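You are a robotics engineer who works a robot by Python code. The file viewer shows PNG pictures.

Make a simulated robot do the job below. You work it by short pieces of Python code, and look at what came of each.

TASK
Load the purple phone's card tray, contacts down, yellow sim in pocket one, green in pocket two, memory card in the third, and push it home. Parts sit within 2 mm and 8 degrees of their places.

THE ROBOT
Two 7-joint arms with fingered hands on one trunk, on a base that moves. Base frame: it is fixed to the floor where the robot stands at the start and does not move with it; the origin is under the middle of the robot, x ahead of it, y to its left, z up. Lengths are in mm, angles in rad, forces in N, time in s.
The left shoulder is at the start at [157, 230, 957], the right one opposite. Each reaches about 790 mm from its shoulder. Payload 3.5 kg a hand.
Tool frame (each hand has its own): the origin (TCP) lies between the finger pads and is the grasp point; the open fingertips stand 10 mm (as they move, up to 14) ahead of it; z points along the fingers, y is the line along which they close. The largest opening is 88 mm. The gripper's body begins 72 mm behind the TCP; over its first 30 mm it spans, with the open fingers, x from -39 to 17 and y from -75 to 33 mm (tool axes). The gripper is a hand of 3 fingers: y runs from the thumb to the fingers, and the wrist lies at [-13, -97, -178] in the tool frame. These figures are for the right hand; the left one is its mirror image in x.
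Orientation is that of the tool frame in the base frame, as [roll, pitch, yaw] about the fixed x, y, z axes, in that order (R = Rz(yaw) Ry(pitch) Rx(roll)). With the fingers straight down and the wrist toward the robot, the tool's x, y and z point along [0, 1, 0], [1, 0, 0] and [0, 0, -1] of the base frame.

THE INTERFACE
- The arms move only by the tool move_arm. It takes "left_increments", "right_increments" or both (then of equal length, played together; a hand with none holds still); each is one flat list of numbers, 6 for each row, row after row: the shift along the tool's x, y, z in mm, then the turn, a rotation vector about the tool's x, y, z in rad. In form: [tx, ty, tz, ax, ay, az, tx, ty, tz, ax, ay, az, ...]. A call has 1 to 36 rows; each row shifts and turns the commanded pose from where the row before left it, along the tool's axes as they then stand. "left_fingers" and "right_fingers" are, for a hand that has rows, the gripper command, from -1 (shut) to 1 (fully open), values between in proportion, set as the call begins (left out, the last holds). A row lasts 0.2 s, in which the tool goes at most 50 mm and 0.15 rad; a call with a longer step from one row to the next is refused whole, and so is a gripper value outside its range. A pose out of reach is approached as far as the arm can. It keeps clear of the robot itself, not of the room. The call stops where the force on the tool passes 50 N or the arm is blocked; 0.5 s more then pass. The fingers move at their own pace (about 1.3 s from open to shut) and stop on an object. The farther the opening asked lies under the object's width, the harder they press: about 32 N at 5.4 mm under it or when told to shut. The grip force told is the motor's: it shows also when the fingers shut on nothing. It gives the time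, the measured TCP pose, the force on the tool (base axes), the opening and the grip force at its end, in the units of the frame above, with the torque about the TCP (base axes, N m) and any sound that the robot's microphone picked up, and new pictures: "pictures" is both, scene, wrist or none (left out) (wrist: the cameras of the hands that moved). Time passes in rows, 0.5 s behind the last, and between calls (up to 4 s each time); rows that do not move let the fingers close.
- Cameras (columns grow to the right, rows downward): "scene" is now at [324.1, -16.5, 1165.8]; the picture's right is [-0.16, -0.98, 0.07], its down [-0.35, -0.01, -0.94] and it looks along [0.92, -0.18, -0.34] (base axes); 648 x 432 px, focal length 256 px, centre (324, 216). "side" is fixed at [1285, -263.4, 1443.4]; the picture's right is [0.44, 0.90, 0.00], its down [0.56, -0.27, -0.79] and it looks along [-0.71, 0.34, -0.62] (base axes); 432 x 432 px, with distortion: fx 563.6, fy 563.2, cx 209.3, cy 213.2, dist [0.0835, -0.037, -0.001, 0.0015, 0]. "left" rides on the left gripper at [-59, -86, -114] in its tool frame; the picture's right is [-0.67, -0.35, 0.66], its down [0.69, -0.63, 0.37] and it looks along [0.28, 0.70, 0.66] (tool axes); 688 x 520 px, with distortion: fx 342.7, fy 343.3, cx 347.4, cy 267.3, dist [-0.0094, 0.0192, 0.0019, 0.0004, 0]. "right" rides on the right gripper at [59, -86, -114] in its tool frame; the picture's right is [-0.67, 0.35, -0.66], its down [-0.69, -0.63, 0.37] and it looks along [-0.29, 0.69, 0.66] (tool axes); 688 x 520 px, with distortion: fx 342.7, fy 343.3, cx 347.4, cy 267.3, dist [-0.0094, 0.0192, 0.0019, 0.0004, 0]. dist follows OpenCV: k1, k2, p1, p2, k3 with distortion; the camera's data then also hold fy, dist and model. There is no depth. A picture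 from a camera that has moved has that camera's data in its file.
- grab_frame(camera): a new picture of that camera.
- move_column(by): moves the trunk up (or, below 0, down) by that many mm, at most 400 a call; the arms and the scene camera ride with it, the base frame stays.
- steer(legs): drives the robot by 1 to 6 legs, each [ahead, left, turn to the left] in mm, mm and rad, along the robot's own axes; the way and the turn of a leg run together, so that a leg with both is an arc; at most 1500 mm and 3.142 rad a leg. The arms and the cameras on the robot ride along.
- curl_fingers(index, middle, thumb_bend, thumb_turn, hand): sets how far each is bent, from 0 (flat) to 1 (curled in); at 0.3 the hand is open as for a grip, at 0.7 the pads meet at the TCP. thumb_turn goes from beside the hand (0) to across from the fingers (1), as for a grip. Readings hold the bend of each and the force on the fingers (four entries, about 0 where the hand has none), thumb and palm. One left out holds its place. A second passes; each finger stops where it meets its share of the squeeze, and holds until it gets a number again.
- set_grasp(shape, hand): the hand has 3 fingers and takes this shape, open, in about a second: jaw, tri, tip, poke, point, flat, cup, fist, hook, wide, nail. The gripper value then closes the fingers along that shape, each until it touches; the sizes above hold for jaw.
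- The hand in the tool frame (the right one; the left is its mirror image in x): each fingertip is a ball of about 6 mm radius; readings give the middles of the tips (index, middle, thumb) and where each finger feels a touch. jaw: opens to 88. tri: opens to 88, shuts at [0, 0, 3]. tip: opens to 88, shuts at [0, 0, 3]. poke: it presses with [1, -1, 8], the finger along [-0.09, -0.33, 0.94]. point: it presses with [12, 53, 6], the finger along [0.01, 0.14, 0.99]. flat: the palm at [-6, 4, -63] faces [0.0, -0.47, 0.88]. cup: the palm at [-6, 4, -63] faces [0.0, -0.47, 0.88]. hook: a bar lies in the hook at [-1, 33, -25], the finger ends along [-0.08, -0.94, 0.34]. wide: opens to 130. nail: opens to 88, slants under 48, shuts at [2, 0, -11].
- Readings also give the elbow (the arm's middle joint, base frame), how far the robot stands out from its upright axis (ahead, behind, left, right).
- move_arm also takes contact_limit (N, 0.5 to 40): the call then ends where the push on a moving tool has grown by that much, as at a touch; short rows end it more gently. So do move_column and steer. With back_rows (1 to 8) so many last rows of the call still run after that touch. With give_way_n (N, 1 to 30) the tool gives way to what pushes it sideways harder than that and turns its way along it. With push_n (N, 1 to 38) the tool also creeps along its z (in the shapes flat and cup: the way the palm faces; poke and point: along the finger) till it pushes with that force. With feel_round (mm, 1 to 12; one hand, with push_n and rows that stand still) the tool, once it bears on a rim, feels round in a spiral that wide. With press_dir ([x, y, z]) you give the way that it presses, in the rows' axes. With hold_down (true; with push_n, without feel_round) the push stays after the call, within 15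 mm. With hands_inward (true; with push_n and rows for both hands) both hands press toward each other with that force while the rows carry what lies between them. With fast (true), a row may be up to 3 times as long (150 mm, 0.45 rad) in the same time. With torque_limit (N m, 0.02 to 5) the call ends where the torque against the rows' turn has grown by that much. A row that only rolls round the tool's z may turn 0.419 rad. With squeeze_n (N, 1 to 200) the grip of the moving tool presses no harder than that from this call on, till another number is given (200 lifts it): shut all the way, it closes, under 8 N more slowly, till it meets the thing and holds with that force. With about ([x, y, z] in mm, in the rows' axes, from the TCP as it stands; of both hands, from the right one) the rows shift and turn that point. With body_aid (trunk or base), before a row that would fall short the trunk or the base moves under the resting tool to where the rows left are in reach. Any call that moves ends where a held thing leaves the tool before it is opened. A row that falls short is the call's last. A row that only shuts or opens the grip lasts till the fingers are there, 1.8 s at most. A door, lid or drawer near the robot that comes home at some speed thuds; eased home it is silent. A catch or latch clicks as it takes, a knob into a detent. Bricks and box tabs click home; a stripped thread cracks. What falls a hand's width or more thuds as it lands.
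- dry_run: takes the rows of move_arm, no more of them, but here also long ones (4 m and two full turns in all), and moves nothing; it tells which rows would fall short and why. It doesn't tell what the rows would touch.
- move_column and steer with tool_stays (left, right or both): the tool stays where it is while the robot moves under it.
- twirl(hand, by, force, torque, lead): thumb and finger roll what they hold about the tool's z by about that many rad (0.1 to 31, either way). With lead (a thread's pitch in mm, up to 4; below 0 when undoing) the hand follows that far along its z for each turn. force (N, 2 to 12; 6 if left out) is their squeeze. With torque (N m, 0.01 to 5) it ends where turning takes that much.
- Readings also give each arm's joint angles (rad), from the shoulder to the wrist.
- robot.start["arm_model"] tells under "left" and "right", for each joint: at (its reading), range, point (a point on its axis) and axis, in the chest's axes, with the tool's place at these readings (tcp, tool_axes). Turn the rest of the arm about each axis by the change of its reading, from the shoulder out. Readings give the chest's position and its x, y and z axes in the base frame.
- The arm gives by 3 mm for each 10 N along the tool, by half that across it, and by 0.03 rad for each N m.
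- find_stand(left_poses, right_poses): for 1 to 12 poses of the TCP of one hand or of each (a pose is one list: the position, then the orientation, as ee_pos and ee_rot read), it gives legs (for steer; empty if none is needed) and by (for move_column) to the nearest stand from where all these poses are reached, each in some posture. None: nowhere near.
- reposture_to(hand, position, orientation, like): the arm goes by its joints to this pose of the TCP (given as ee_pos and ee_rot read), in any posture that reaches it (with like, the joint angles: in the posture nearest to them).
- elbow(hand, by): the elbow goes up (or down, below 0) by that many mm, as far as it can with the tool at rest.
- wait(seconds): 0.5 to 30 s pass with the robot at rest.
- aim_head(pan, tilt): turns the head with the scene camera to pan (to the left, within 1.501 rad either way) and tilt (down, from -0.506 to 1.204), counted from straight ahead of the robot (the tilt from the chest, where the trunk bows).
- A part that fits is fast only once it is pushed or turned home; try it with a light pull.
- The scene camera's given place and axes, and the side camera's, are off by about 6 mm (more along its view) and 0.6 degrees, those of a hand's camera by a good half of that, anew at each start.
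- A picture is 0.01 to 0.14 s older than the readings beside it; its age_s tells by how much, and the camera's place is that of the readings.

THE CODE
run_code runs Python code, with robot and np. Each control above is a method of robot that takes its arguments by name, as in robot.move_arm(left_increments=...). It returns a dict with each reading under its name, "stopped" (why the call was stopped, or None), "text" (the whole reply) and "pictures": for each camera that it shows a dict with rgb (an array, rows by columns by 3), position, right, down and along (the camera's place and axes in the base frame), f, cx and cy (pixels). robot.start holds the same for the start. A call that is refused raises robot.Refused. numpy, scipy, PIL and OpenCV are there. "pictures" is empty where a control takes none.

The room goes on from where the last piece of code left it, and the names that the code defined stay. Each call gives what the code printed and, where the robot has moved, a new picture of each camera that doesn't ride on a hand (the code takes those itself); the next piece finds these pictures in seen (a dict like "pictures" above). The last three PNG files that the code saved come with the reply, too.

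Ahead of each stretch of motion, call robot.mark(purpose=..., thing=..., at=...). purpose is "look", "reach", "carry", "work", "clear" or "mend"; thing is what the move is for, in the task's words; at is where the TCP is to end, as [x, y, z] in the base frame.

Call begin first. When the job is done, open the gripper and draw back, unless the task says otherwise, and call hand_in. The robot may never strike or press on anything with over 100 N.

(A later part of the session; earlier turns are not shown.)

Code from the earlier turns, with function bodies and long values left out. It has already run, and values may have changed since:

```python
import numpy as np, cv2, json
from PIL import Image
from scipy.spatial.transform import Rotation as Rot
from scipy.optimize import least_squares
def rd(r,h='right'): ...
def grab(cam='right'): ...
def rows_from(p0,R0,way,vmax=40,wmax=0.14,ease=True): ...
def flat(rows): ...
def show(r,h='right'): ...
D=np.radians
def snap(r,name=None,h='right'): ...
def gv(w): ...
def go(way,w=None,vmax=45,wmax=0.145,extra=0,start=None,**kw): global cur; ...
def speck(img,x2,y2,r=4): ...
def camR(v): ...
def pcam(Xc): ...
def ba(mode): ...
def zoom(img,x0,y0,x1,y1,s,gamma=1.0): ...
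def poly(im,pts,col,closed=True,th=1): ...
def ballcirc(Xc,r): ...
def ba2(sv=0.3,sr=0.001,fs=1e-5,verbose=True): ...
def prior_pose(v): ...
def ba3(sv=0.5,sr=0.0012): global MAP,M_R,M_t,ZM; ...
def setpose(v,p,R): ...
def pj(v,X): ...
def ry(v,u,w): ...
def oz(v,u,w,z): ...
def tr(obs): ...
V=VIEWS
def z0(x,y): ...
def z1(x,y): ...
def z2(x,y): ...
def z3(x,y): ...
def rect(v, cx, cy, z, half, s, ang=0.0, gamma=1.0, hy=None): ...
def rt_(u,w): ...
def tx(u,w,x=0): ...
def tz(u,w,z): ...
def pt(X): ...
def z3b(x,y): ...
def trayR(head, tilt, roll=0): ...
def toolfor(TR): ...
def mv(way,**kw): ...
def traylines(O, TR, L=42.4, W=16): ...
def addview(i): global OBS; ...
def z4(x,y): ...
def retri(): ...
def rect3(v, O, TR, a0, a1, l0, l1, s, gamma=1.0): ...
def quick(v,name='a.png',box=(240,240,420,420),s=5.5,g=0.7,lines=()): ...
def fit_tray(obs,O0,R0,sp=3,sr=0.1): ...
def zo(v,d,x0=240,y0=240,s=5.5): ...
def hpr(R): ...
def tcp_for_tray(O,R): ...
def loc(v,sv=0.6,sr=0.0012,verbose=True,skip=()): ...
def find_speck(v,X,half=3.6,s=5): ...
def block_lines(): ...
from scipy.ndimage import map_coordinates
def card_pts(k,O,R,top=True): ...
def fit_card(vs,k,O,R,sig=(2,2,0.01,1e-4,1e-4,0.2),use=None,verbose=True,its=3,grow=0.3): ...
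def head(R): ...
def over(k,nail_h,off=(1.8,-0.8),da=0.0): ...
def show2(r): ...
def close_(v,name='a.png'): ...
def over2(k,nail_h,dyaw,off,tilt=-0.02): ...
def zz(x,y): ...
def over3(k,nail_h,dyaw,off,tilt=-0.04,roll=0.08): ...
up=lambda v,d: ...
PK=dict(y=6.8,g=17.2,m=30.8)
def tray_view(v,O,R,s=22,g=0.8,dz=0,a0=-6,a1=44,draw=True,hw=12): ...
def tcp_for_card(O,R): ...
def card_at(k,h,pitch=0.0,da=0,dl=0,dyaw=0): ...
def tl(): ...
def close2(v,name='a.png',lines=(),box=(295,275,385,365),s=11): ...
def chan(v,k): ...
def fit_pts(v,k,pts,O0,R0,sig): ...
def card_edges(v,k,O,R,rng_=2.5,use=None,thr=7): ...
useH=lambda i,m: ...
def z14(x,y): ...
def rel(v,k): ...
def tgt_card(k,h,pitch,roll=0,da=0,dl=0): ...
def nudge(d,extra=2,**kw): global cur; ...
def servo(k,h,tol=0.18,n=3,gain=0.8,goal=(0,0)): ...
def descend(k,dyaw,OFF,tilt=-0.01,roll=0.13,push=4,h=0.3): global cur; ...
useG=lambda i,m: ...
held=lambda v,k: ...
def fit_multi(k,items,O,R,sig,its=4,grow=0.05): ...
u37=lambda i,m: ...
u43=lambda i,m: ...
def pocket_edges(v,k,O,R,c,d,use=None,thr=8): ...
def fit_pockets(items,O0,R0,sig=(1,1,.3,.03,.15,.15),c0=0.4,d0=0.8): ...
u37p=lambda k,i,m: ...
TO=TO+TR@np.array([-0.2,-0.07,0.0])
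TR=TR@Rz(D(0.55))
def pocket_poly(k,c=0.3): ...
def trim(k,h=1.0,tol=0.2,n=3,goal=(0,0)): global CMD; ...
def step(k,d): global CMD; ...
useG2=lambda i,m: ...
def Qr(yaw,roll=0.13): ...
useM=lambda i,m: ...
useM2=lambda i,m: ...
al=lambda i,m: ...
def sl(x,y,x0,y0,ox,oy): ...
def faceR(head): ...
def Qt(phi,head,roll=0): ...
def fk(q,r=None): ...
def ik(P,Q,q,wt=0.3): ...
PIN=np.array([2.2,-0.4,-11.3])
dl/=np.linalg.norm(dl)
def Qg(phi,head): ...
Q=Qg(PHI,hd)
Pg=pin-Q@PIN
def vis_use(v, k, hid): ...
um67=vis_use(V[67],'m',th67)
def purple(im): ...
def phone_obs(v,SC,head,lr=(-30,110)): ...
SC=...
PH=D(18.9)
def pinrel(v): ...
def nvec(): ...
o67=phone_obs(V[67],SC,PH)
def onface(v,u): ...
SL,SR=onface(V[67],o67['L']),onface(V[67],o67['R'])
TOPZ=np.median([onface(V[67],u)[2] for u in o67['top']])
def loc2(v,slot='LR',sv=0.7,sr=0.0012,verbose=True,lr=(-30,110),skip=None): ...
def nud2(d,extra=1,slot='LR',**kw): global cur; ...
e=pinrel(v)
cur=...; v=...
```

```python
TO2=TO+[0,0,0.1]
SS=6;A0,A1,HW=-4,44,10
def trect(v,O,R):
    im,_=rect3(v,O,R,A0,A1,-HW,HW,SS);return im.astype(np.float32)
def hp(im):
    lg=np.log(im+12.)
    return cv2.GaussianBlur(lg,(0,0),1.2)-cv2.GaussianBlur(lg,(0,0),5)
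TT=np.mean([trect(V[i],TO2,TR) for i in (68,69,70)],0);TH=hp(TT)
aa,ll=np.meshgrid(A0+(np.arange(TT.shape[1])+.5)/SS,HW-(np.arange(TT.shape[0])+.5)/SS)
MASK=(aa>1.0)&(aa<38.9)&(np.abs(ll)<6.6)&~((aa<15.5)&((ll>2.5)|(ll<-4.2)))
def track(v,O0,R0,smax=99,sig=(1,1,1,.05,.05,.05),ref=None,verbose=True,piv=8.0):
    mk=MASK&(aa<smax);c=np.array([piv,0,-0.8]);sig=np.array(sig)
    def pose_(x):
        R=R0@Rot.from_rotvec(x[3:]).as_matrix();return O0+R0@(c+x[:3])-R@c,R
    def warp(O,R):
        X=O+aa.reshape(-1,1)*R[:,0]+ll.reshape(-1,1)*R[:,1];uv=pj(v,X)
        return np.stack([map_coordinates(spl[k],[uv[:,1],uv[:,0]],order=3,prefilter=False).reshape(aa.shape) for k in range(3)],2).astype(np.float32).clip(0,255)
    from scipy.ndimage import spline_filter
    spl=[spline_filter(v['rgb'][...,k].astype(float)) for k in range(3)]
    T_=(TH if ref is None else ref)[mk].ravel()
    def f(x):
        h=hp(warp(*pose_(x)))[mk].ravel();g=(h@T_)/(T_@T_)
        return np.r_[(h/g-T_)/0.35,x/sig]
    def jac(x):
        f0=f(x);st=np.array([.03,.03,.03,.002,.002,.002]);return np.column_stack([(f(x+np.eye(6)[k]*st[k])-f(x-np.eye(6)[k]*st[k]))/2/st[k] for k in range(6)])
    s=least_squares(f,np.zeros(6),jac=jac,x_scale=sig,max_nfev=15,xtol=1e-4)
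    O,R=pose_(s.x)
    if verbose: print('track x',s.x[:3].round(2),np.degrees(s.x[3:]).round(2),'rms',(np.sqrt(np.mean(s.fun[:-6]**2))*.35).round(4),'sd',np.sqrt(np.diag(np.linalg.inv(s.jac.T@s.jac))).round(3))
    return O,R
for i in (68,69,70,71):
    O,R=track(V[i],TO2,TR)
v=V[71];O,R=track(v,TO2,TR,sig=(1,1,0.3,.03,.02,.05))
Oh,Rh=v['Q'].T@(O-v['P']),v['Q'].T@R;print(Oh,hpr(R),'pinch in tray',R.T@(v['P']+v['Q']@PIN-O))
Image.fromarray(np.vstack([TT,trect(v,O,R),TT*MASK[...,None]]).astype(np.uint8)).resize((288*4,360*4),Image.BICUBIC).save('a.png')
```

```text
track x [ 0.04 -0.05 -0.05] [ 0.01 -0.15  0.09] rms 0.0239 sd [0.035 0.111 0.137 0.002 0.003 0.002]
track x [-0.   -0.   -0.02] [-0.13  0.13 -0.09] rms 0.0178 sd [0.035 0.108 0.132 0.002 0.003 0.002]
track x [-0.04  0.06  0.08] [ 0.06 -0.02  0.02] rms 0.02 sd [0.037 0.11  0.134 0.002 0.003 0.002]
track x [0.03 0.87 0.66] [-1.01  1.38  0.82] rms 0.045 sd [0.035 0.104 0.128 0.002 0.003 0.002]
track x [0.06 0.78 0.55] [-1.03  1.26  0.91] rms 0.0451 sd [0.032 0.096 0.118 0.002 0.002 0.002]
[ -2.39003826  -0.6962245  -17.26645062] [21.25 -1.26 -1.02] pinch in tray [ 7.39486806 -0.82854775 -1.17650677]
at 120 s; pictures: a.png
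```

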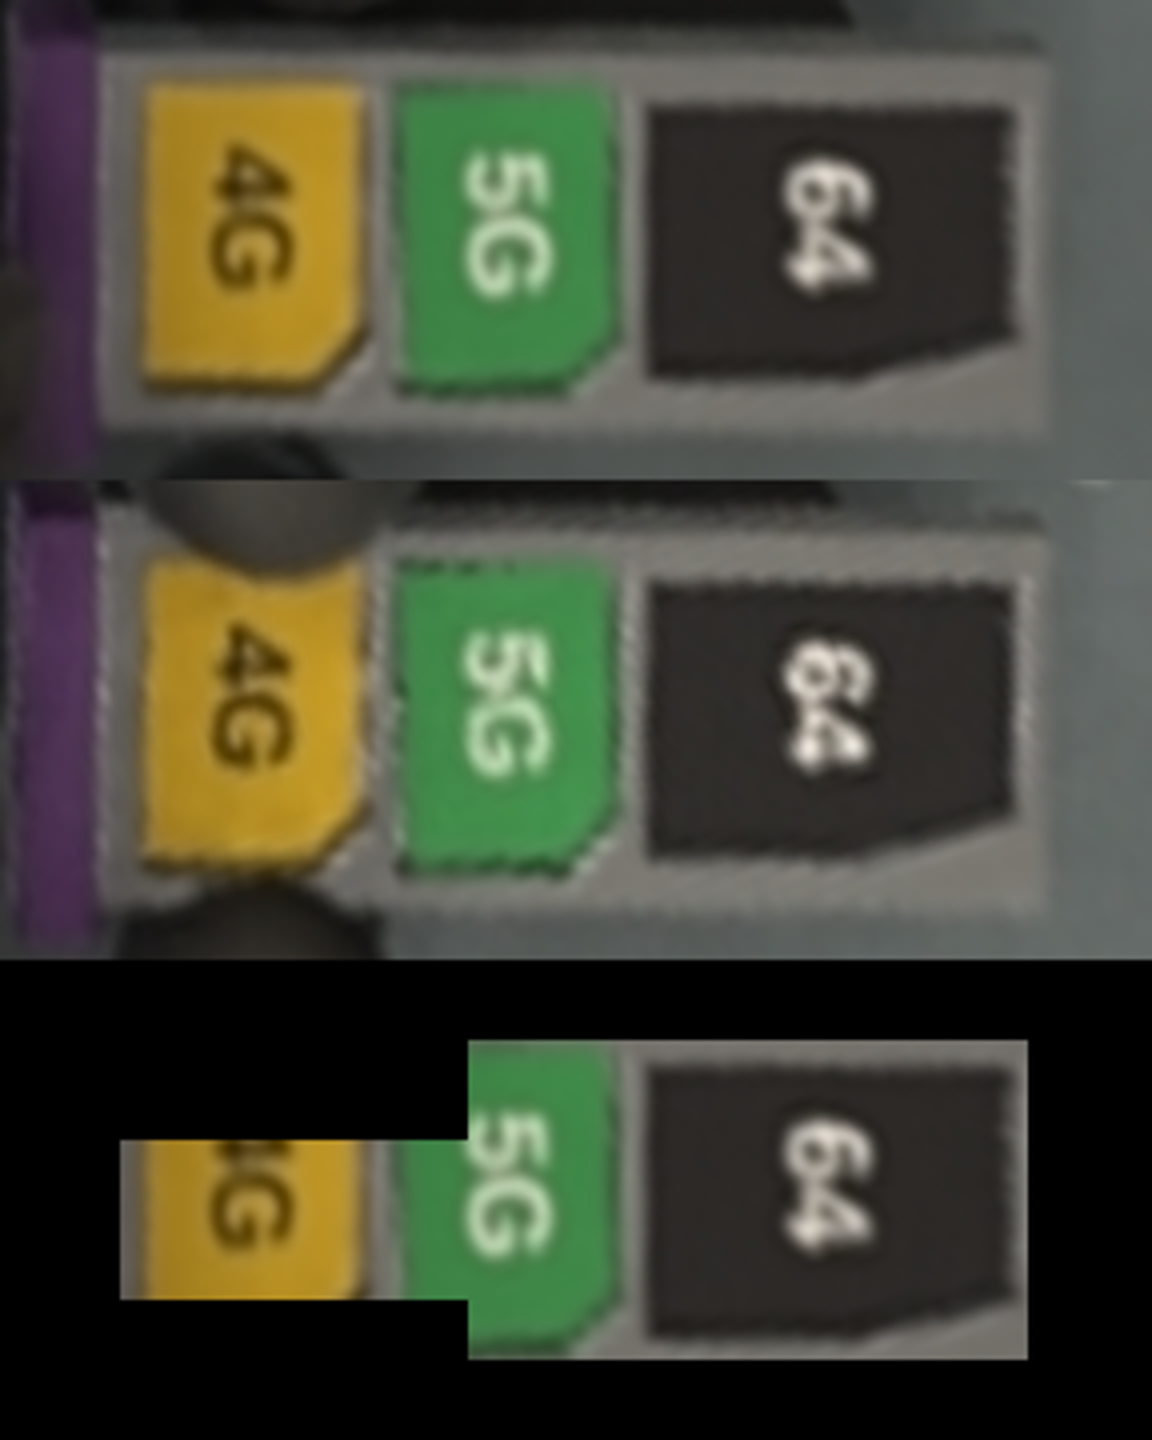

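```python
n_,l_=nvec();SC=(SL+SR)/2;PRm=np.column_stack([n_,l_,[0,0,1.]])
TIP=np.array([39.78,-0.2,-0.76])   # middle of the tray's end face in the template frame
def tray_tgt(gap,dl_=0,dz=0,pitch=0,yaw=0,roll=0):
    R=trayR(PH+yaw,pitch,roll);O=SC+PRm@np.array([-gap,dl_,dz])-R@TIP
    return tcp_for_tray(O,R)
def tiprel(v,O=None,R=None):
    if O is None: O,R=v['P']+v['Q']@Oh,v['Q']@Rh
    e=PRm.T@(O+R@TIP-SC);print('tip vs slot (in,left,up)',e.round(2),'hpr',hpr(PRm.T@R));return e
def tipbox(O,R):
    c=lambda s,l,z:O+R@(TIP+[s,l,z])
    return [np.array([c(-12,7.9,.76),c(0,7.9,.76),c(0,-7.9,.76),c(-12,-7.9,.76)]),np.array([c(-12,7.9,.76),c(0,7.9,.76),c(0,7.9,-.76),c(-12,7.9,-.76)])]
slotbox=lambda:[np.array([SC+PRm@[0,a,b] for a,b in [(8.1,1),(-8.1,1),(-8.1,-1),(8.1,-1)]])]
Pt,Qt_=tray_tgt(6.0);v=V[-1]
robot.mark(purpose="carry", thing="card tray", at=[float(x) for x in tray_tgt(-18)[0].round(1)])
P0=v['P'];dP=Pt-P0;print(Pt,dP)
def slerp(R0,R1,t): return R0@Rot.from_rotvec(t*Rot.from_matrix(R0.T@R1).as_rotvec()).as_matrix()
way=[]
for th,tzz in [(0,0.12),(0.02,0.35),(0.10,0.62),(0.25,0.85),(0.44,1.0),(0.63,1.05),(0.8,1.04),(0.92,1.02),(0.98,1.0),(1,1)]:
    way.append((P0+dP*[th,th,tzz],slerp(v['Q'],Qt_,th)))
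go(way,start=(v['P'],v['Q']),extra=1)
v=snap(cur);loc2(v,skip=(-14,14))
O,R=track(v,v['P']+v['Q']@Oh,v['Q']@Rh,sig=(.3,.3,.3,.03,.05,.05));tiprel(v);tiprel(v,O,R)
close2(v,'a.png',tipbox(O,R)+slotbox(),box=(235,260,385,380),s=8)
im,T=zoom(v['rgb'],0,0,688,520,2,0.7);Image.fromarray(im).save('b.png')
```

```text
[895.16981025  -3.5164573  845.09345828] [54.09680988 17.8566839  13.61841517]
t 122.1 stop None | pos [895.9  -3.2 846. ] yaw -75.4 z [ 0.665  0.159 -0.73 ] | F [-0.1, -0.1, 0.3] w 13.3 g 3.4
   tips [[1.7, 10.7, -12.4], [-7.2, -3.0, -44.6], [1.9, -14.1, -11.9]] ff [1.7, 0.0, 0.0, 0.0, 1.8, 0.0] q [2.546, 1.339, -2.185, 2.241, -2.779, 2.023, -0.546]
    ["right joints allow a turn about the tool's z of: [3.491, -0.349]"]
view 72
loc2 ['s2'] res [ 0.11 -0.25 -1.35  0.36 -0.91 -0.17] top n 55 rms 0.09 d [ 0.7704 -0.0945 -1.2917  0.0002  0.0053  0.0005] P [896.38  -3.01 844.79] vs loc [ 0.09 -0.3  -1.17]
track x [-0.05  0.13  0.1 ] [ 0.13  3.73 -0.23] rms 0.0481 sd [0.034 0.098 0.124 0.002 0.002 0.002]
tip vs slot (in,left,up) [-4.58 -0.11 -0.55] hpr [-0.34 -0.57  0.29]
tip vs slot (in,left,up) [-4.71 -0.1  -2.51] hpr [-0.55 -4.29  0.41]
at 122 s; pictures: scene, side, a.png, b.png
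```

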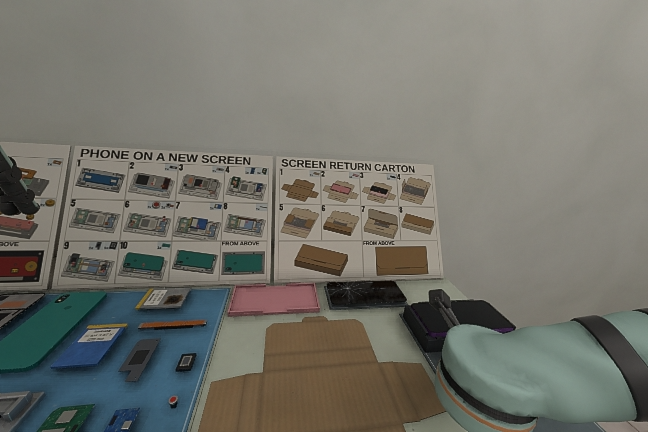

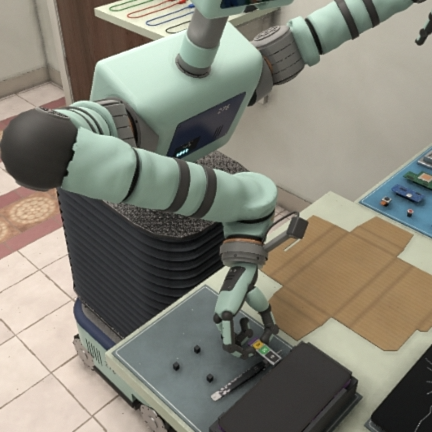

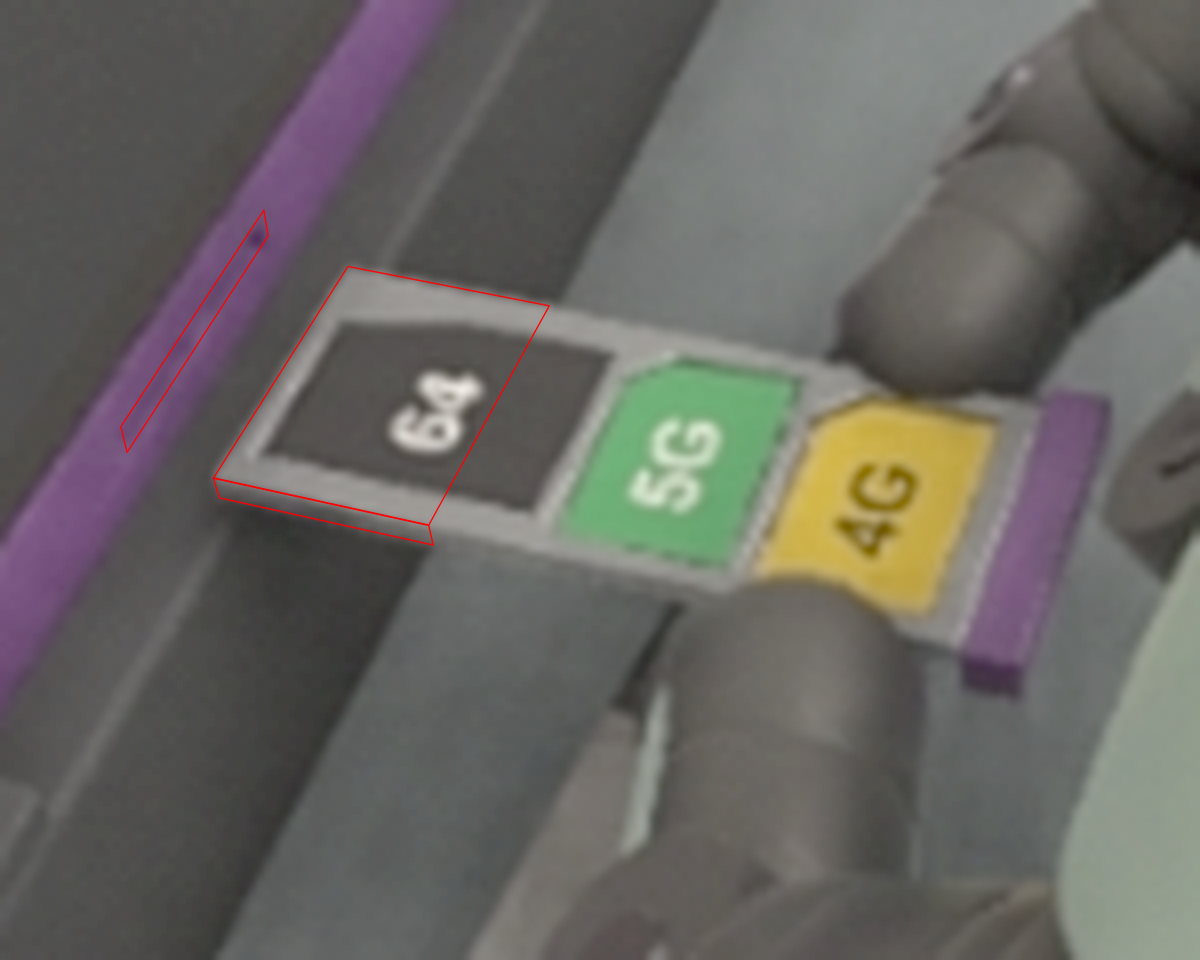

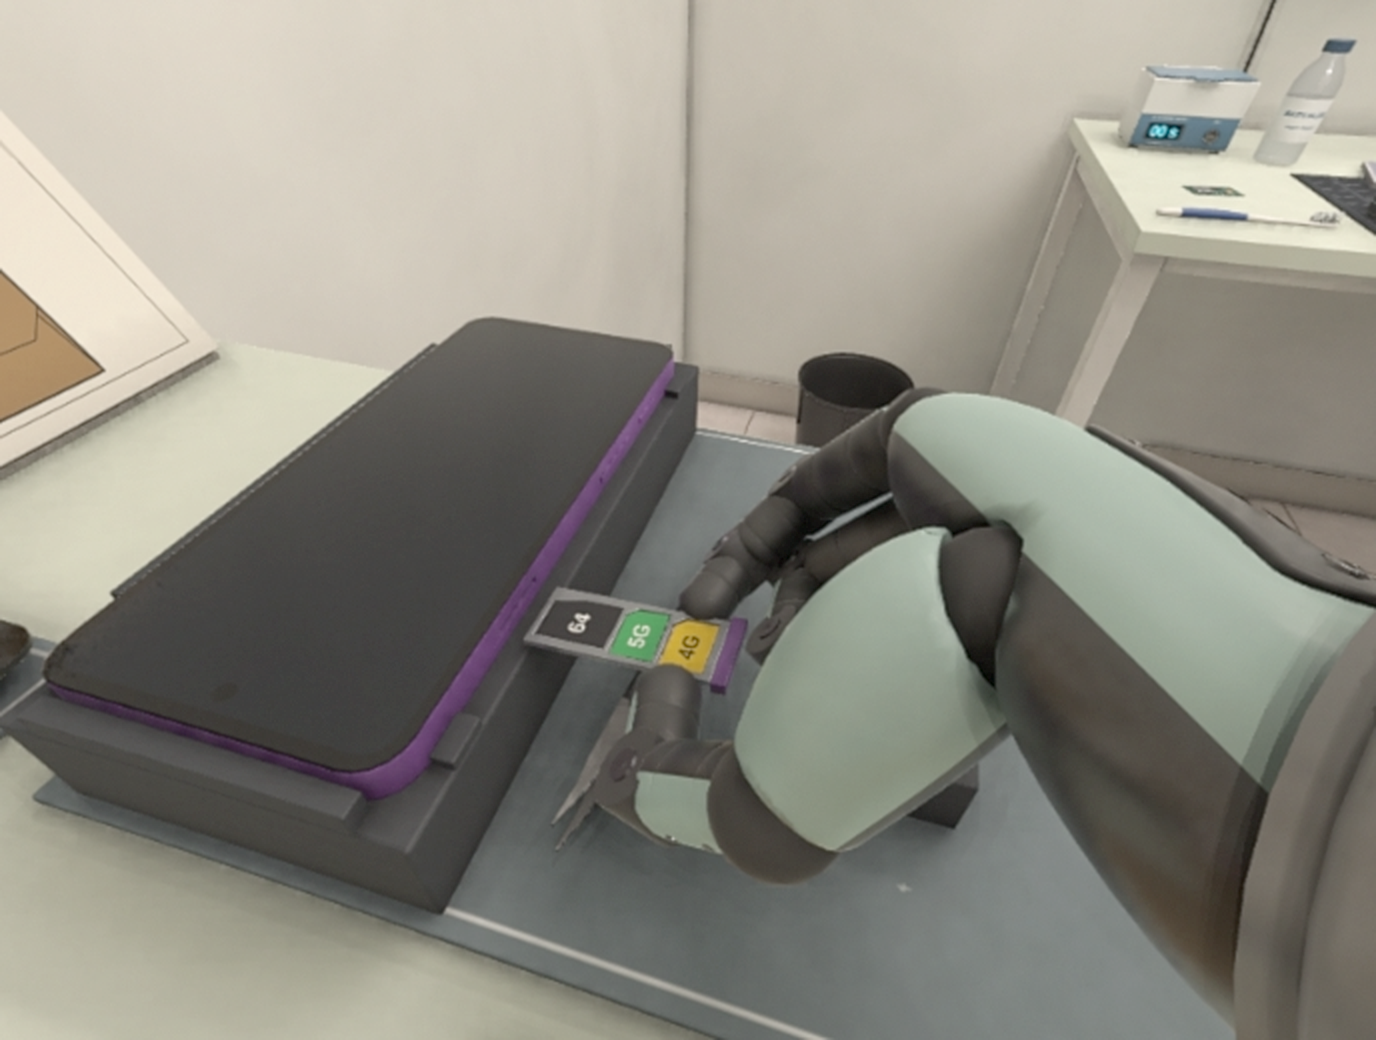

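```python
def edge_pts(v,A,B,kind,N=30,rg_=3.0):
    g=v['rgb'].astype(float).mean(2) if kind!='purple' else purple(v['rgb']);out=[]
    for t in np.linspace(0,1,N):
        X=A+(B-A)*t
        if ((X-v['c'])@v['C'])[2]<0.6*np.linalg.norm(X-v['c']): continue
        p=pj(v,X)[0];d=pj(v,X+(B-A)*0.01)[0]-p;d/=np.linalg.norm(d);n=np.array([-d[1],d[0]])
        if not(7<p[0]<680 and 7<p[1]<512): continue
        ss=np.arange(-rg_-1,rg_+1.01,0.125)
        pr=np.mean([map_coordinates(g,[p[1]+ss*n[1]+k*d[1],p[0]+ss*n[0]+k*d[0]],order=1) for k in (-2,-1,0,1,2)],0)
        if kind=='ridge':
            base=np.linspace(pr[:6].mean(),pr[-6:].mean(),len(pr));w=pr-base;sm=ss
        else:
            w=np.abs(pr[8:]-pr[:-8]);sm=ss[4:-4]
        j=np.argmax(w)
        if w[j]<3 or j<4 or j>len(w)-5: continue
        w=np.clip(w-0.5*w[j],0,None)*(np.abs(sm-sm[j])<2.2);out.append(p+n*(w*sm).sum()/w.sum())
    return np.array(out)
def ldist(v,A,B,us):
    d=(B-A)/np.linalg.norm(B-A);m=np.cross(A-v['c'],d);m/=np.linalg.norm(m)
    return np.array([ry(v,*u)@m for u in us])*343
v=V[72];loc(v)
def ph(u,w,z,vv=None): return oz(vv or V[72],u/2,w/2,z)
ZL=SC[2]-4.3
LN={'white':[ph(480,920,ZM),ph(800,1030,ZM),'ridge'],
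    'foot':[ph(452,895,ZM),ph(520,760,ZM),'step'],
    'foot2':[ph(625,570,ZM),ph(690,443,ZM),'step'],
    'footL':[ph(430,908,ZM),ph(90,803,ZM),'step']}
for k,(A,B,kind) in LN.items(): print(k,(PRm.T@(A-SC)).round(1),(PRm.T@(B-SC)).round(1))
im,T=zoom(V[70]['rgb'],0,0,688,520,2,0.7)
for k,(A,B,kind) in LN.items(): poly(im,T(pj(V[70],np.linspace(A,B,8))),(255,0,0))
Image.fromarray(im).save('a.png')
r=grab('right');v2=dict(V[72]);v2['rgb']=r['pictures']['right']['rgb'];print(r['t'] if 't' in r else '')
O,R=track(v2,v['P']+v['Q']@Oh,v['Q']@Rh,sig=(.3,.3,.3,.03,.05,.05))
```

```text
loc ['s2'] d [ 0.6807  0.2032 -0.1266  0.     -0.0001 -0.0001] res [-0.02 -0.  ] 
   P [896.29  -2.71 845.96] yaw -75.39 z [ 0.6644  0.1599 -0.7301]
white [-12.1  49.6 -31.7] [-72.8  49.4 -31.7]
foot [ -4.7  47.2 -31.7] [ -4.1  17.7 -31.7]
foot2 [ -5.4 -46.1 -31.7] [  -4.9 -114.7  -31.7]
footL [ -2.   50.4 -31.7] [ 76.5  52.  -31.7]

track x [-0.05  0.15  0.12] [ 0.12  3.73 -0.25] rms 0.0485 sd [0.034 0.098 0.124 0.002 0.002 0.002]
at 122 s; pictures: a.png
```

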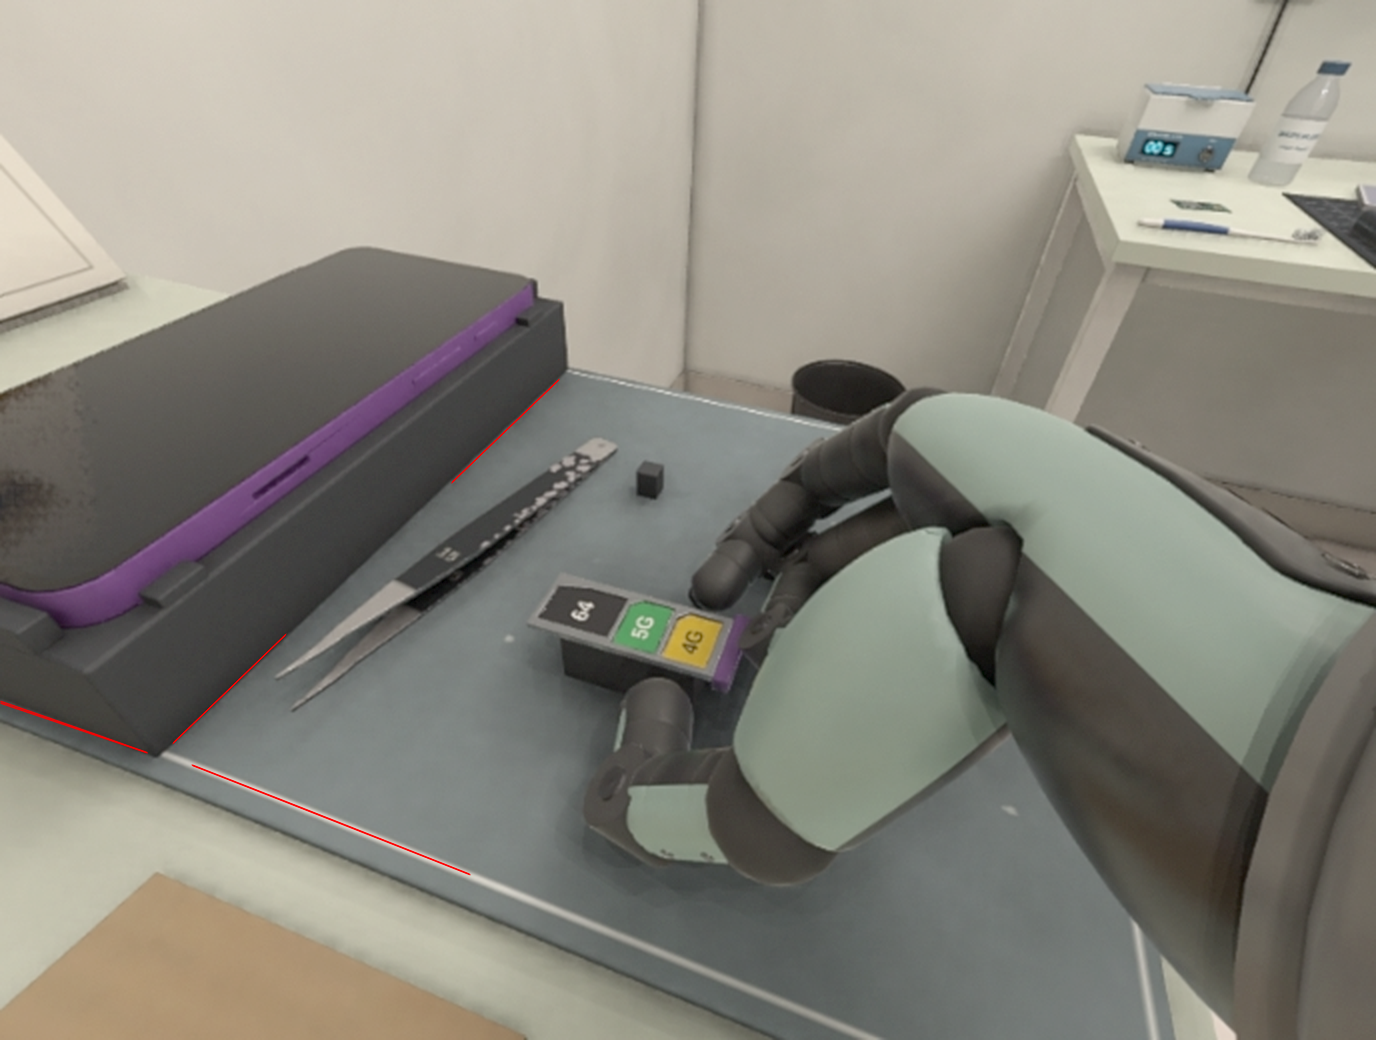

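```python
def W(a,l,z): return np.array([*(SC+PRm@[a,l,0])[:2],z])
LN['ledge']=[W(-5.6,45,ZL),W(-5.6,36,ZL),'ridge']
LN['ledge1']=[W(-5.6,23,ZL),W(-5.6,15,ZL),'ridge']
LN['ledge2']=[W(-5.6,-16,ZL),W(-5.6,-80,ZL),'ridge']
LN['top']=[W(0,30,TOPZ),W(0,-100,TOPZ),'purple']
LN['farwhite']=[oz(V[72],352,218,ZM),oz(V[72],392,224.5,ZM),'ridge']
for k in ('ledge','ledge1'): LN.pop(k)
ref=(67,68,69,70,71)
for k,(A,B,kind) in LN.items():
    for it in range(2):
        pts=[np.array([oz(V[i],*u,A[2]) for u in edge_pts(V[i],A,B,kind)]) for i in ref]
        P_=np.vstack([p for p in pts if len(p)]);d=(B-A)/np.linalg.norm(B-A);m=np.array([-d[1],d[0],0])
        t=(P_-A)@d;e=(P_-A)@m;s=least_squares(lambda x:(x[0]+x[1]*t-e)/0.15,[0,0],loss='soft_l1');L_=np.linalg.norm(B-A)
        A,B=A+m*s.x[0],B+m*(s.x[0]+s.x[1]*L_)
    LN[k]=[A,B,kind];print(k,(PRm.T@(A-SC)).round(2),(PRm.T@(B-SC)).round(2),[len(p) for p in pts],'rms',(np.sqrt(np.mean(s.fun**2))*.15).round(2))
def loc3(v,sv=0.7,sr=0.0012,verbose=True,use=None):
    loc(v,verbose=False);p0,R0=prior_pose(v);ob=v['ob'];x=np.r_[v['P']-p0,0,0,0]
    for it in range(2):
        E={k:edge_pts(v,A,B,kind) for k,(A,B,kind) in LN.items() if use is None or k in use};E={k:e for k,e in E.items() if len(e)>5}
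        def f(d):
            setpose(v,p0+d[:3],Rot.from_rotvec(d[3:]).as_matrix()@R0)
            r=[(pj(v,X)[0]-uv)/0.12 for _,X,uv in ob]+[ldist(v,*LN[k][:2],e)/(0.35 if k in('top','white') else 0.8) for k,e in E.items()]
            return np.r_[np.concatenate(r),d/np.array([sv]*3+[sr]*3)]
        s=least_squares(f,x,x_scale=[1,1,1,.003,.003,.003],loss='soft_l1',f_scale=2);x=s.x;r=f(x)
    if verbose: print('loc3',[o[0] for o in ob],(r[:2*len(ob)]*.12).round(2),{k:(len(e),float(np.median(ldist(v,*LN[k][:2],e)).round(2))) for k,e in E.items()},'d',x.round(4),'P',v['P'].round(2))
    return v
v=loc3(V[72])
O,R=track(v,v['P']+v['Q']@Oh,v['Q']@Rh,sig=(.3,.3,.3,.03,.05,.05));tiprel(v,O,R)
close2(v,'a.png',tipbox(O,R)+slotbox(),box=(240,275,300,335),s=16)
close2(v,'b.png',(),box=(240,275,300,335),s=16)
```

```text
white [-12.05  49.55 -31.7 ] [-72.83  49.53 -31.7 ] [30, 30, 30, 30, 30] rms 0.02
foot [ -4.94  47.21 -31.7 ] [ -4.85  17.65 -31.7 ] [30, 30, 30, 30, 30] rms 0.04
foot2 [ -4.74 -46.09 -31.7 ] [  -4.63 -114.71  -31.7 ] [30, 30, 30, 30, 30] rms 0.08
footL [ -1.97  50.81 -31.7 ] [ 76.53  50.83 -31.7 ] [16, 13, 13, 13, 13] rms 0.03
ledge2 [ -5.8 -16.   -4.3] [ -5.54 -80.    -4.3 ] [30, 30, 30, 30, 30] rms 0.04
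top [-0.17 30.    4.63] [   0.02 -100.      4.63] [30, 30, 30, 30, 30] rms 0.05
farwhite [  -8.46 -121.89  -31.7 ] [ -38.28 -121.95  -31.7 ] [30, 30, 30, 30, 30] rms 0.81
loc3 ['s2'] [ 0.02 -0.12] {'white': (28, -0.02), 'foot': (30, 0.51), 'foot2': (30, 0.5), 'footL': (30, 0.13), 'ledge2': (30, -0.78), 'top': (30, -0.06), 'farwhite': (30, 0.11)} d [ 0.585  -0.2793 -1.0019  0.0013 -0.0024  0.0001] P [896.19  -3.19 845.08]
track x [-0.05  0.13  0.1 ] [ 0.13  3.73 -0.23] rms 0.0481 sd [0.034 0.098 0.124 0.002 0.002 0.002]
tip vs slot (in,left,up) [-5.01 -0.21 -2.03] hpr [-0.58 -3.85  0.33]
at 122 s; pictures: a.png, b.png
```

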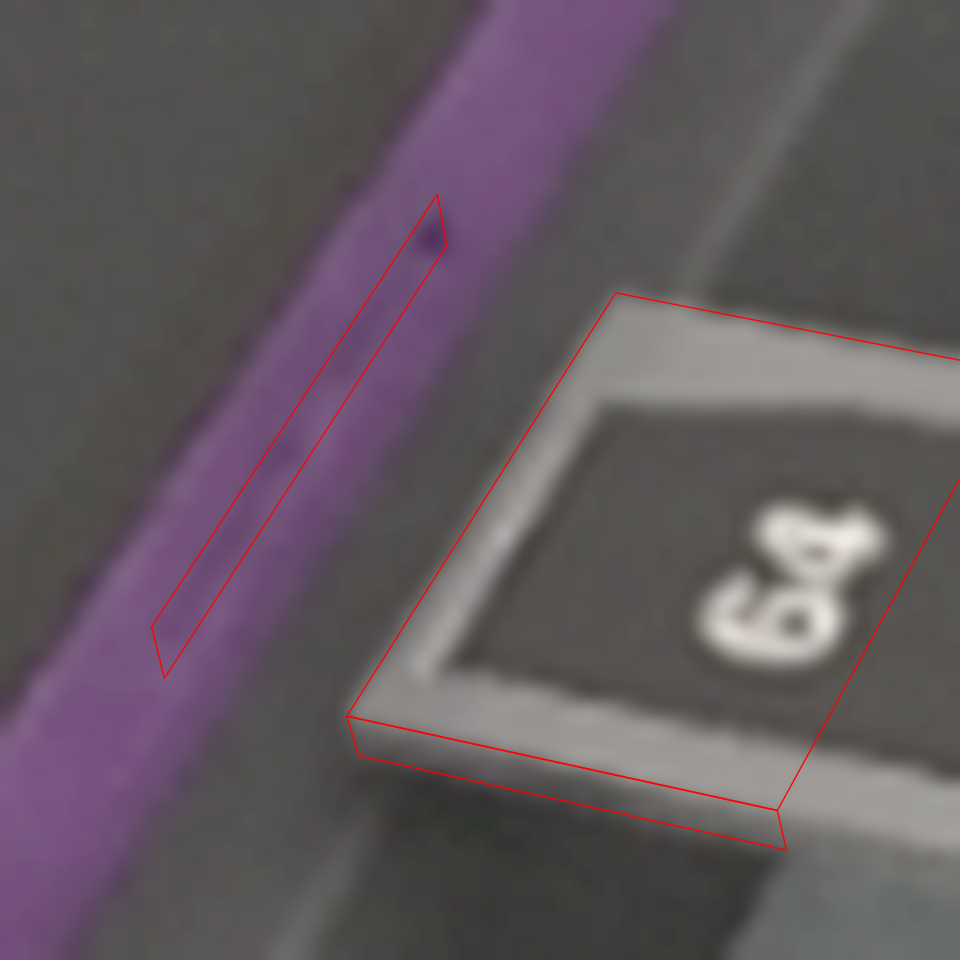

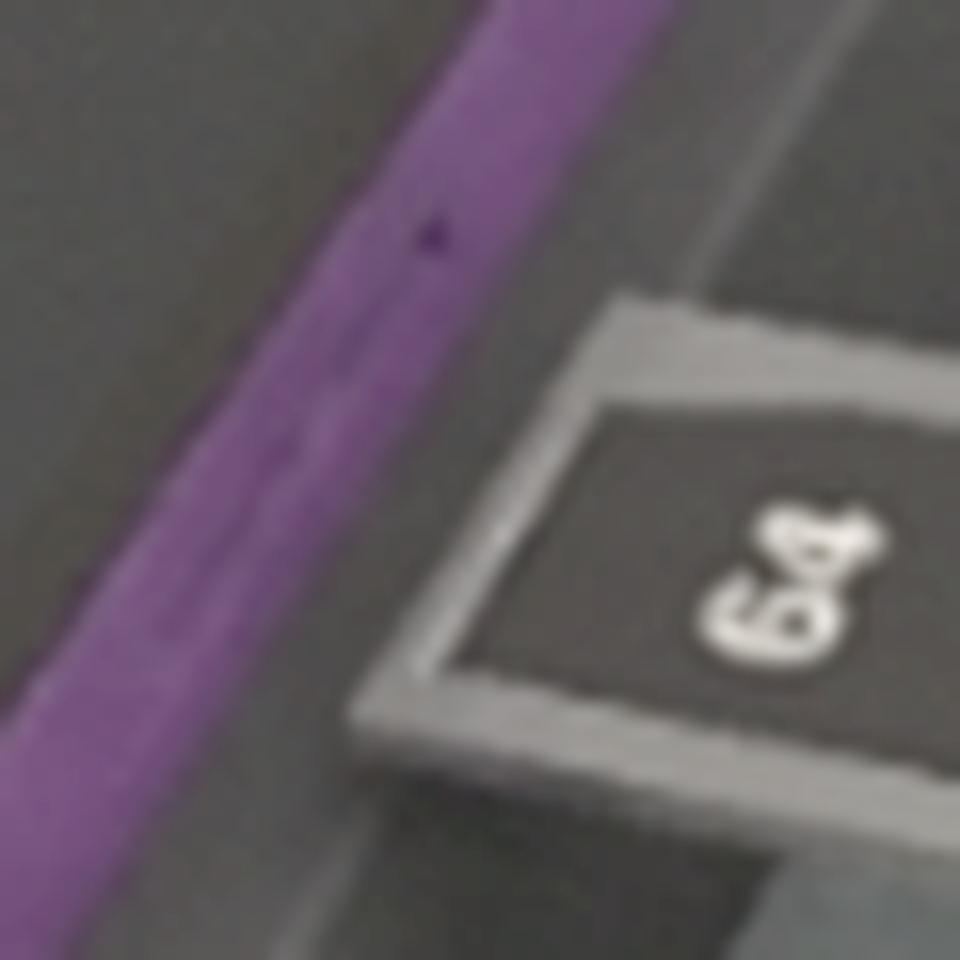

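```python
def sethand(v,O,R):
    global Oh,Rh
    Oh,Rh=v['Q'].T@(O-v['P']),v['Q'].T@R
sethand(v,O,R)
def look(smax=99,box=(235,265,315,345),s=12,sig=(.3,.3,.3,.03,.05,.05)):
    global O,R
    v=snap(cur);loc3(v)
    O,R=track(v,v['P']+v['Q']@Oh,v['Q']@Rh,smax=smax,sig=sig);e=tiprel(v,O,R)
    print('pinch in tray',(R.T@(v['P']+v['Q']@PIN-O)).round(2),'F',cur['right_wrist_force'],cur.get('right_mean force'),'ff',cur['right_finger forces'],'q',cur['right_joint angles'])
    a,T=zoom(v['rgb'],*box,s,0.6);b=a.copy()
    for l in tipbox(O,R)+slotbox(): poly(a,T(pj(v,l)),(255,0,0))
    Image.fromarray(np.hstack([a,b])).resize((1500,int(1500*a.shape[0]/a.shape[1]/2)),Image.LANCZOS).save('a.png')
    return v,e
Pt,Qt_=tray_tgt(1.8,0,0.1)
go([((v['P']+Pt)/2,slerp(v['Q'],Qt_,0.6)),(Pt,Qt_)],start=(v['P'],v['Q']),extra=1)
v,e=look()
```

```text
t 122.8 stop None | pos [900.8  -0.6 844.7] yaw -74.9 z [ 0.712  0.182 -0.678] | F [-0.1, 0.2, -0.3] w 13.2 g 2.8
   tips [[1.7, 10.7, -12.4], [-7.2, -3.0, -44.6], [1.9, -14.1, -11.9]] ff [2.0, 0.0, 0.0, 0.0, 1.9, 0.0] q [2.531, 1.335, -2.199, 2.264, -2.861, 2.026, -0.476]
    ["right joints allow a turn about the tool's z of: [3.316, -0.175]"]
view 73
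loc3 ['s2'] [ 0.   -0.12] {'white': (26, -0.04), 'foot': (30, 0.44), 'foot2': (30, 0.39), 'footL': (30, 0.08), 'ledge2': (30, -0.67), 'top': (30, -0.05), 'farwhite': (30, 0.18)} d [ 0.0801 -0.8978 -0.0269  0.0003 -0.0024 -0.0005] P [900.2   -1.72 844.6 ]
track x [-0.03  0.02  0.12] [ 0.12  0.21 -0.01] rms 0.0481 sd [0.042 0.1   0.123 0.002 0.002 0.002]
tip vs slot (in,left,up) [-1.45  0.19 -0.63] hpr [-0.01  0.1   0.3 ]
pinch in tray [ 7.51 -0.99 -1.43] F [-0.1, 0.2, -0.3] None ff [2.0, 0.0, 0.0, 0.0, 1.9, 0.0] q [2.531, 1.335, -2.199, 2.264, -2.861, 2.026, -0.476]
at 123 s; pictures: scene, side, a.png
```

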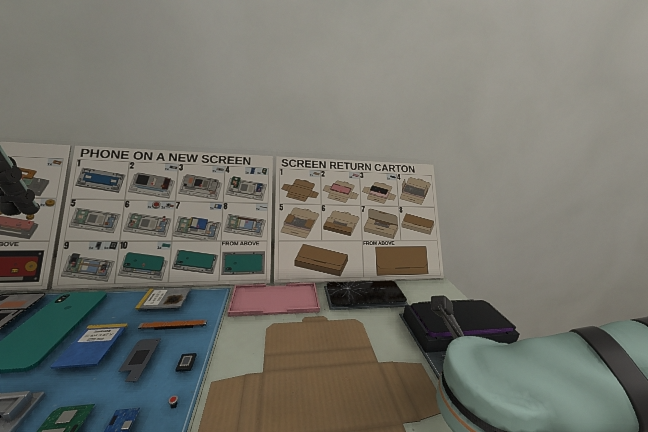

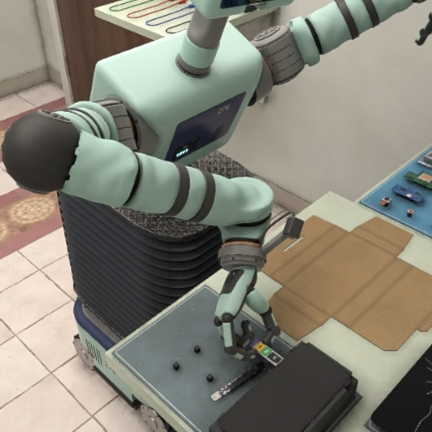

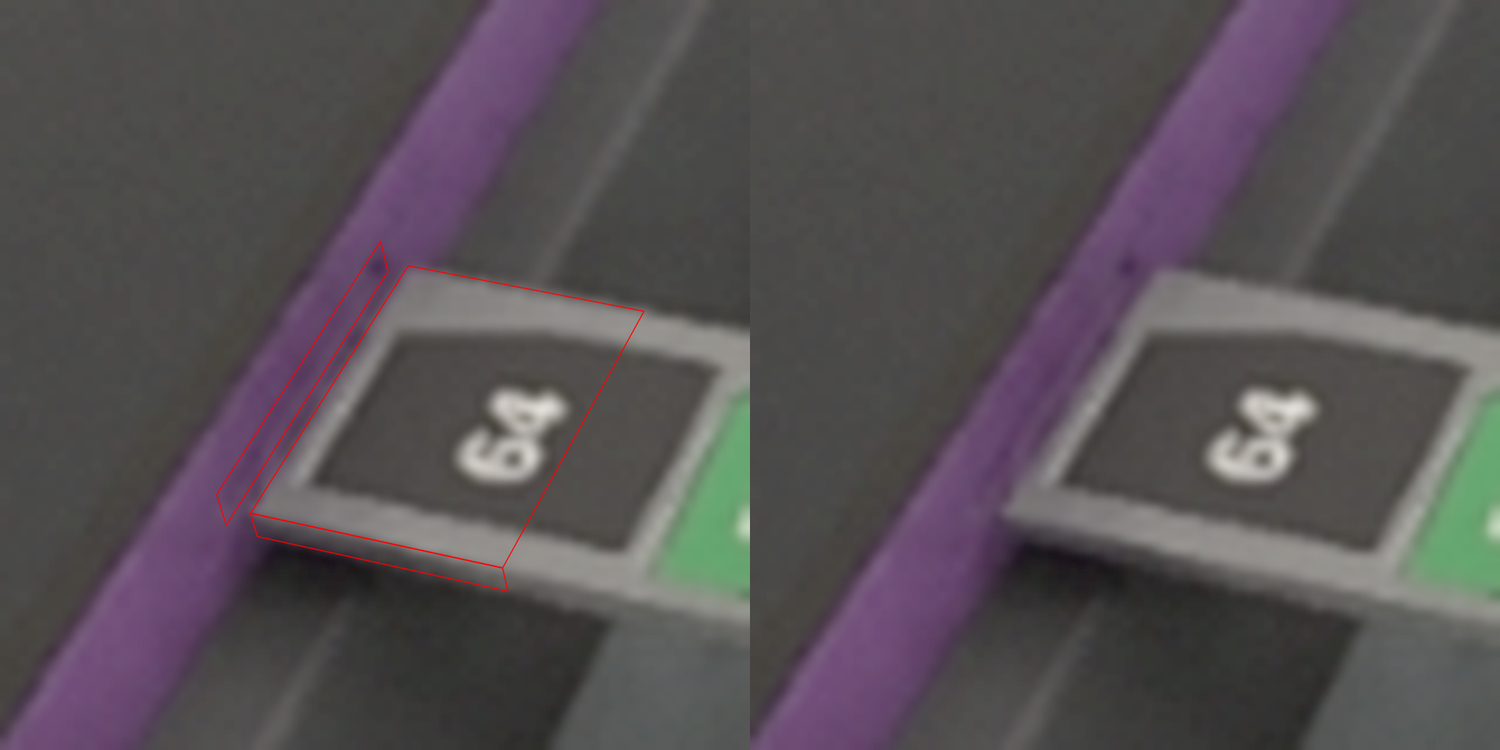

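```python
def mvt(d,n=1,extra=1,**kw):
    global cur
    v=V[-1];r=[float(x) for x in v['Q'].T@PRm@np.array(d)/n]+[0,0,0]
    cur=robot.move_arm(right_increments=r*n+[0]*6*extra,**kw)
    if cur['stopped']: print('STOP',cur['stopped'])
    known=('t:','left_','right_','trunk','robot x','stands','chest','head','right joints')
    ex=[l for l in cur['text'].split('\n') if not l.startswith(known)]
    if ex: print(ex)
sethand(v,O,R)
mvt([0.8,-0.15,0.6]);v,e=look()
```

```text
view 74
loc3 ['s2'] [ 0.   -0.11] {'white': (25, -0.02), 'foot': (30, 0.48), 'foot2': (30, 0.4), 'footL': (30, 0.14), 'ledge2': (30, -0.65), 'top': (30, -0.05), 'farwhite': (30, 0.14)} d [ 0.8522 -0.9082 -0.525   0.0007 -0.0021 -0.    ] P [901.03  -1.5  845.07]
track x [ 0.16 -0.29  0.22] [ 2.03 -0.57 -0.38] rms 0.0454 sd [0.042 0.097 0.119 0.002 0.002 0.002]
tip vs slot (in,left,up) [-0.44 -0.4   0.38] hpr [-0.43  0.7   2.36]
pinch in tray [ 7.35 -0.73 -1.62] F [0.8, -0.1, 0.1] None ff [2.0, 0.1, 0.1, 0.0, 2.0, 0.0] q [2.531, 1.335, -2.197, 2.258, -2.859, 2.025, -0.48]
at 123 s; pictures: scene, side, a.png
```

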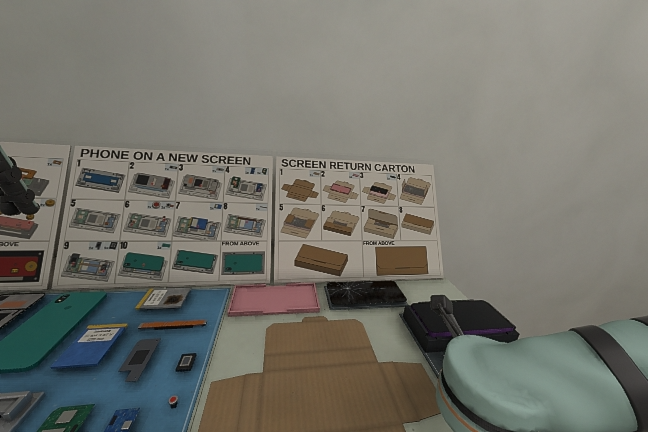

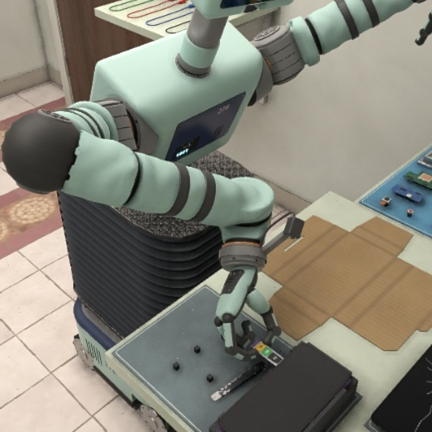

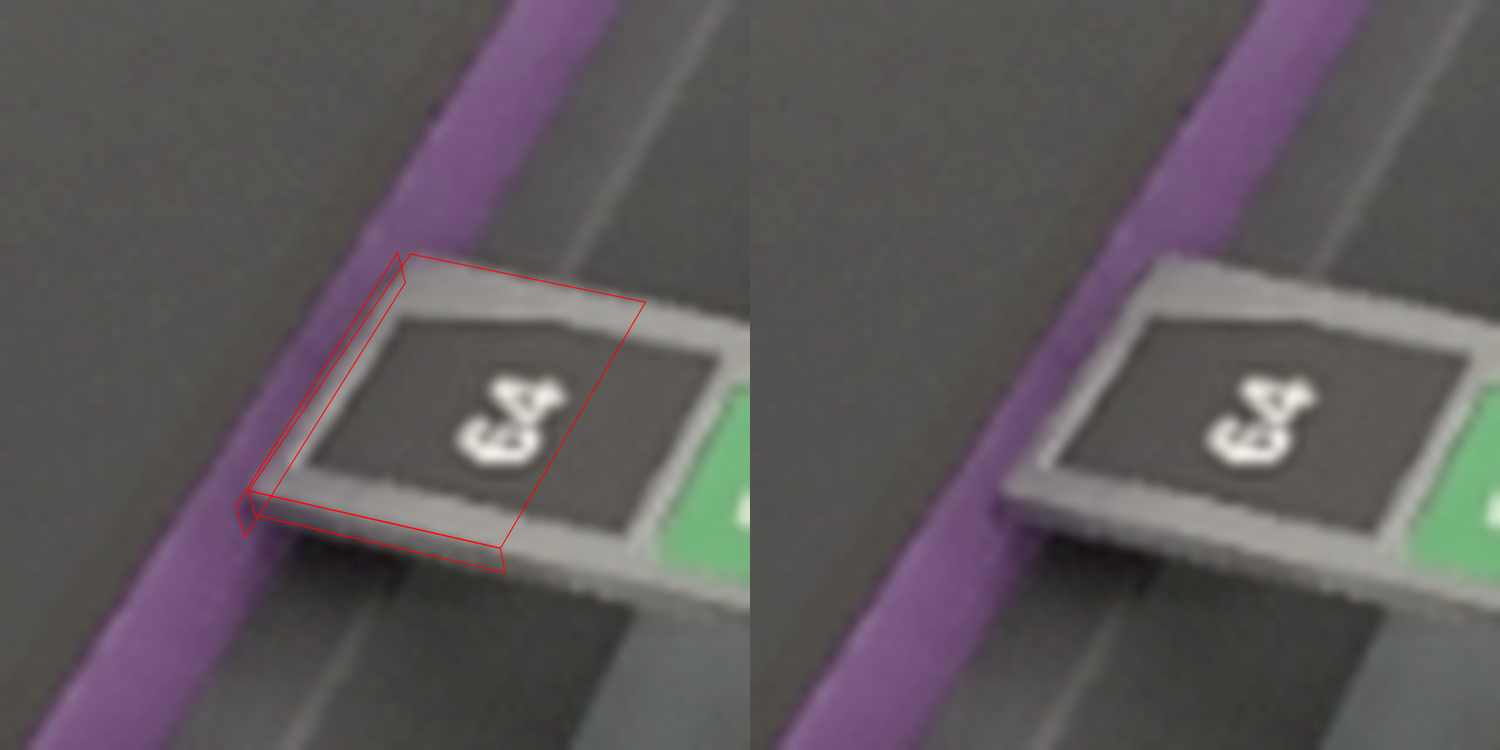

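```python
ims=[]
for i in (72,73,74):
    im,T=zoom(V[i]['rgb'],250,265,390,365,5,0.6);ims.append(im)
d=np.clip(128+3*(ims[2].astype(int)-ims[1].astype(int)),0,255).astype(np.uint8)
Image.fromarray(np.vstack([np.hstack(ims[1:]),np.hstack([d,np.clip(128+3*(ims[1].astype(int)-ims[0].astype(int)),0,255).astype(np.uint8)])])).save('a.png')
for i in (71,72,73,74): print(V[i]['tips'].tolist(),V[i]['w'],V[i]['bend'])
print(cur['right_touch'],cur['right_grip_force'])
```

```text
[[1.7, 10.7, -12.4], [-7.2, -3.0, -44.6], [1.9, -14.1, -11.9]] 13.3 [0.73, 0.97, 0.5, 1.0]
[[1.7, 10.7, -12.4], [-7.2, -3.0, -44.6], [1.9, -14.1, -11.9]] 13.3 [0.73, 0.97, 0.5, 1.0]
[[1.7, 10.7, -12.4], [-7.2, -3.0, -44.6], [1.9, -14.1, -11.9]] 13.2 [0.73, 0.97, 0.5, 1.0]
[[2.6, 11.1, -10.1], [-7.2, -3.0, -44.6], [1.9, -14.1, -11.9]] 13.0 [0.73, 0.97, 0.5, 1.0]
[[1.0, 7.2, -10.1], None, [1.7, -9.1, -11.8]] 2.8
at 123 s; pictures: a.png
```

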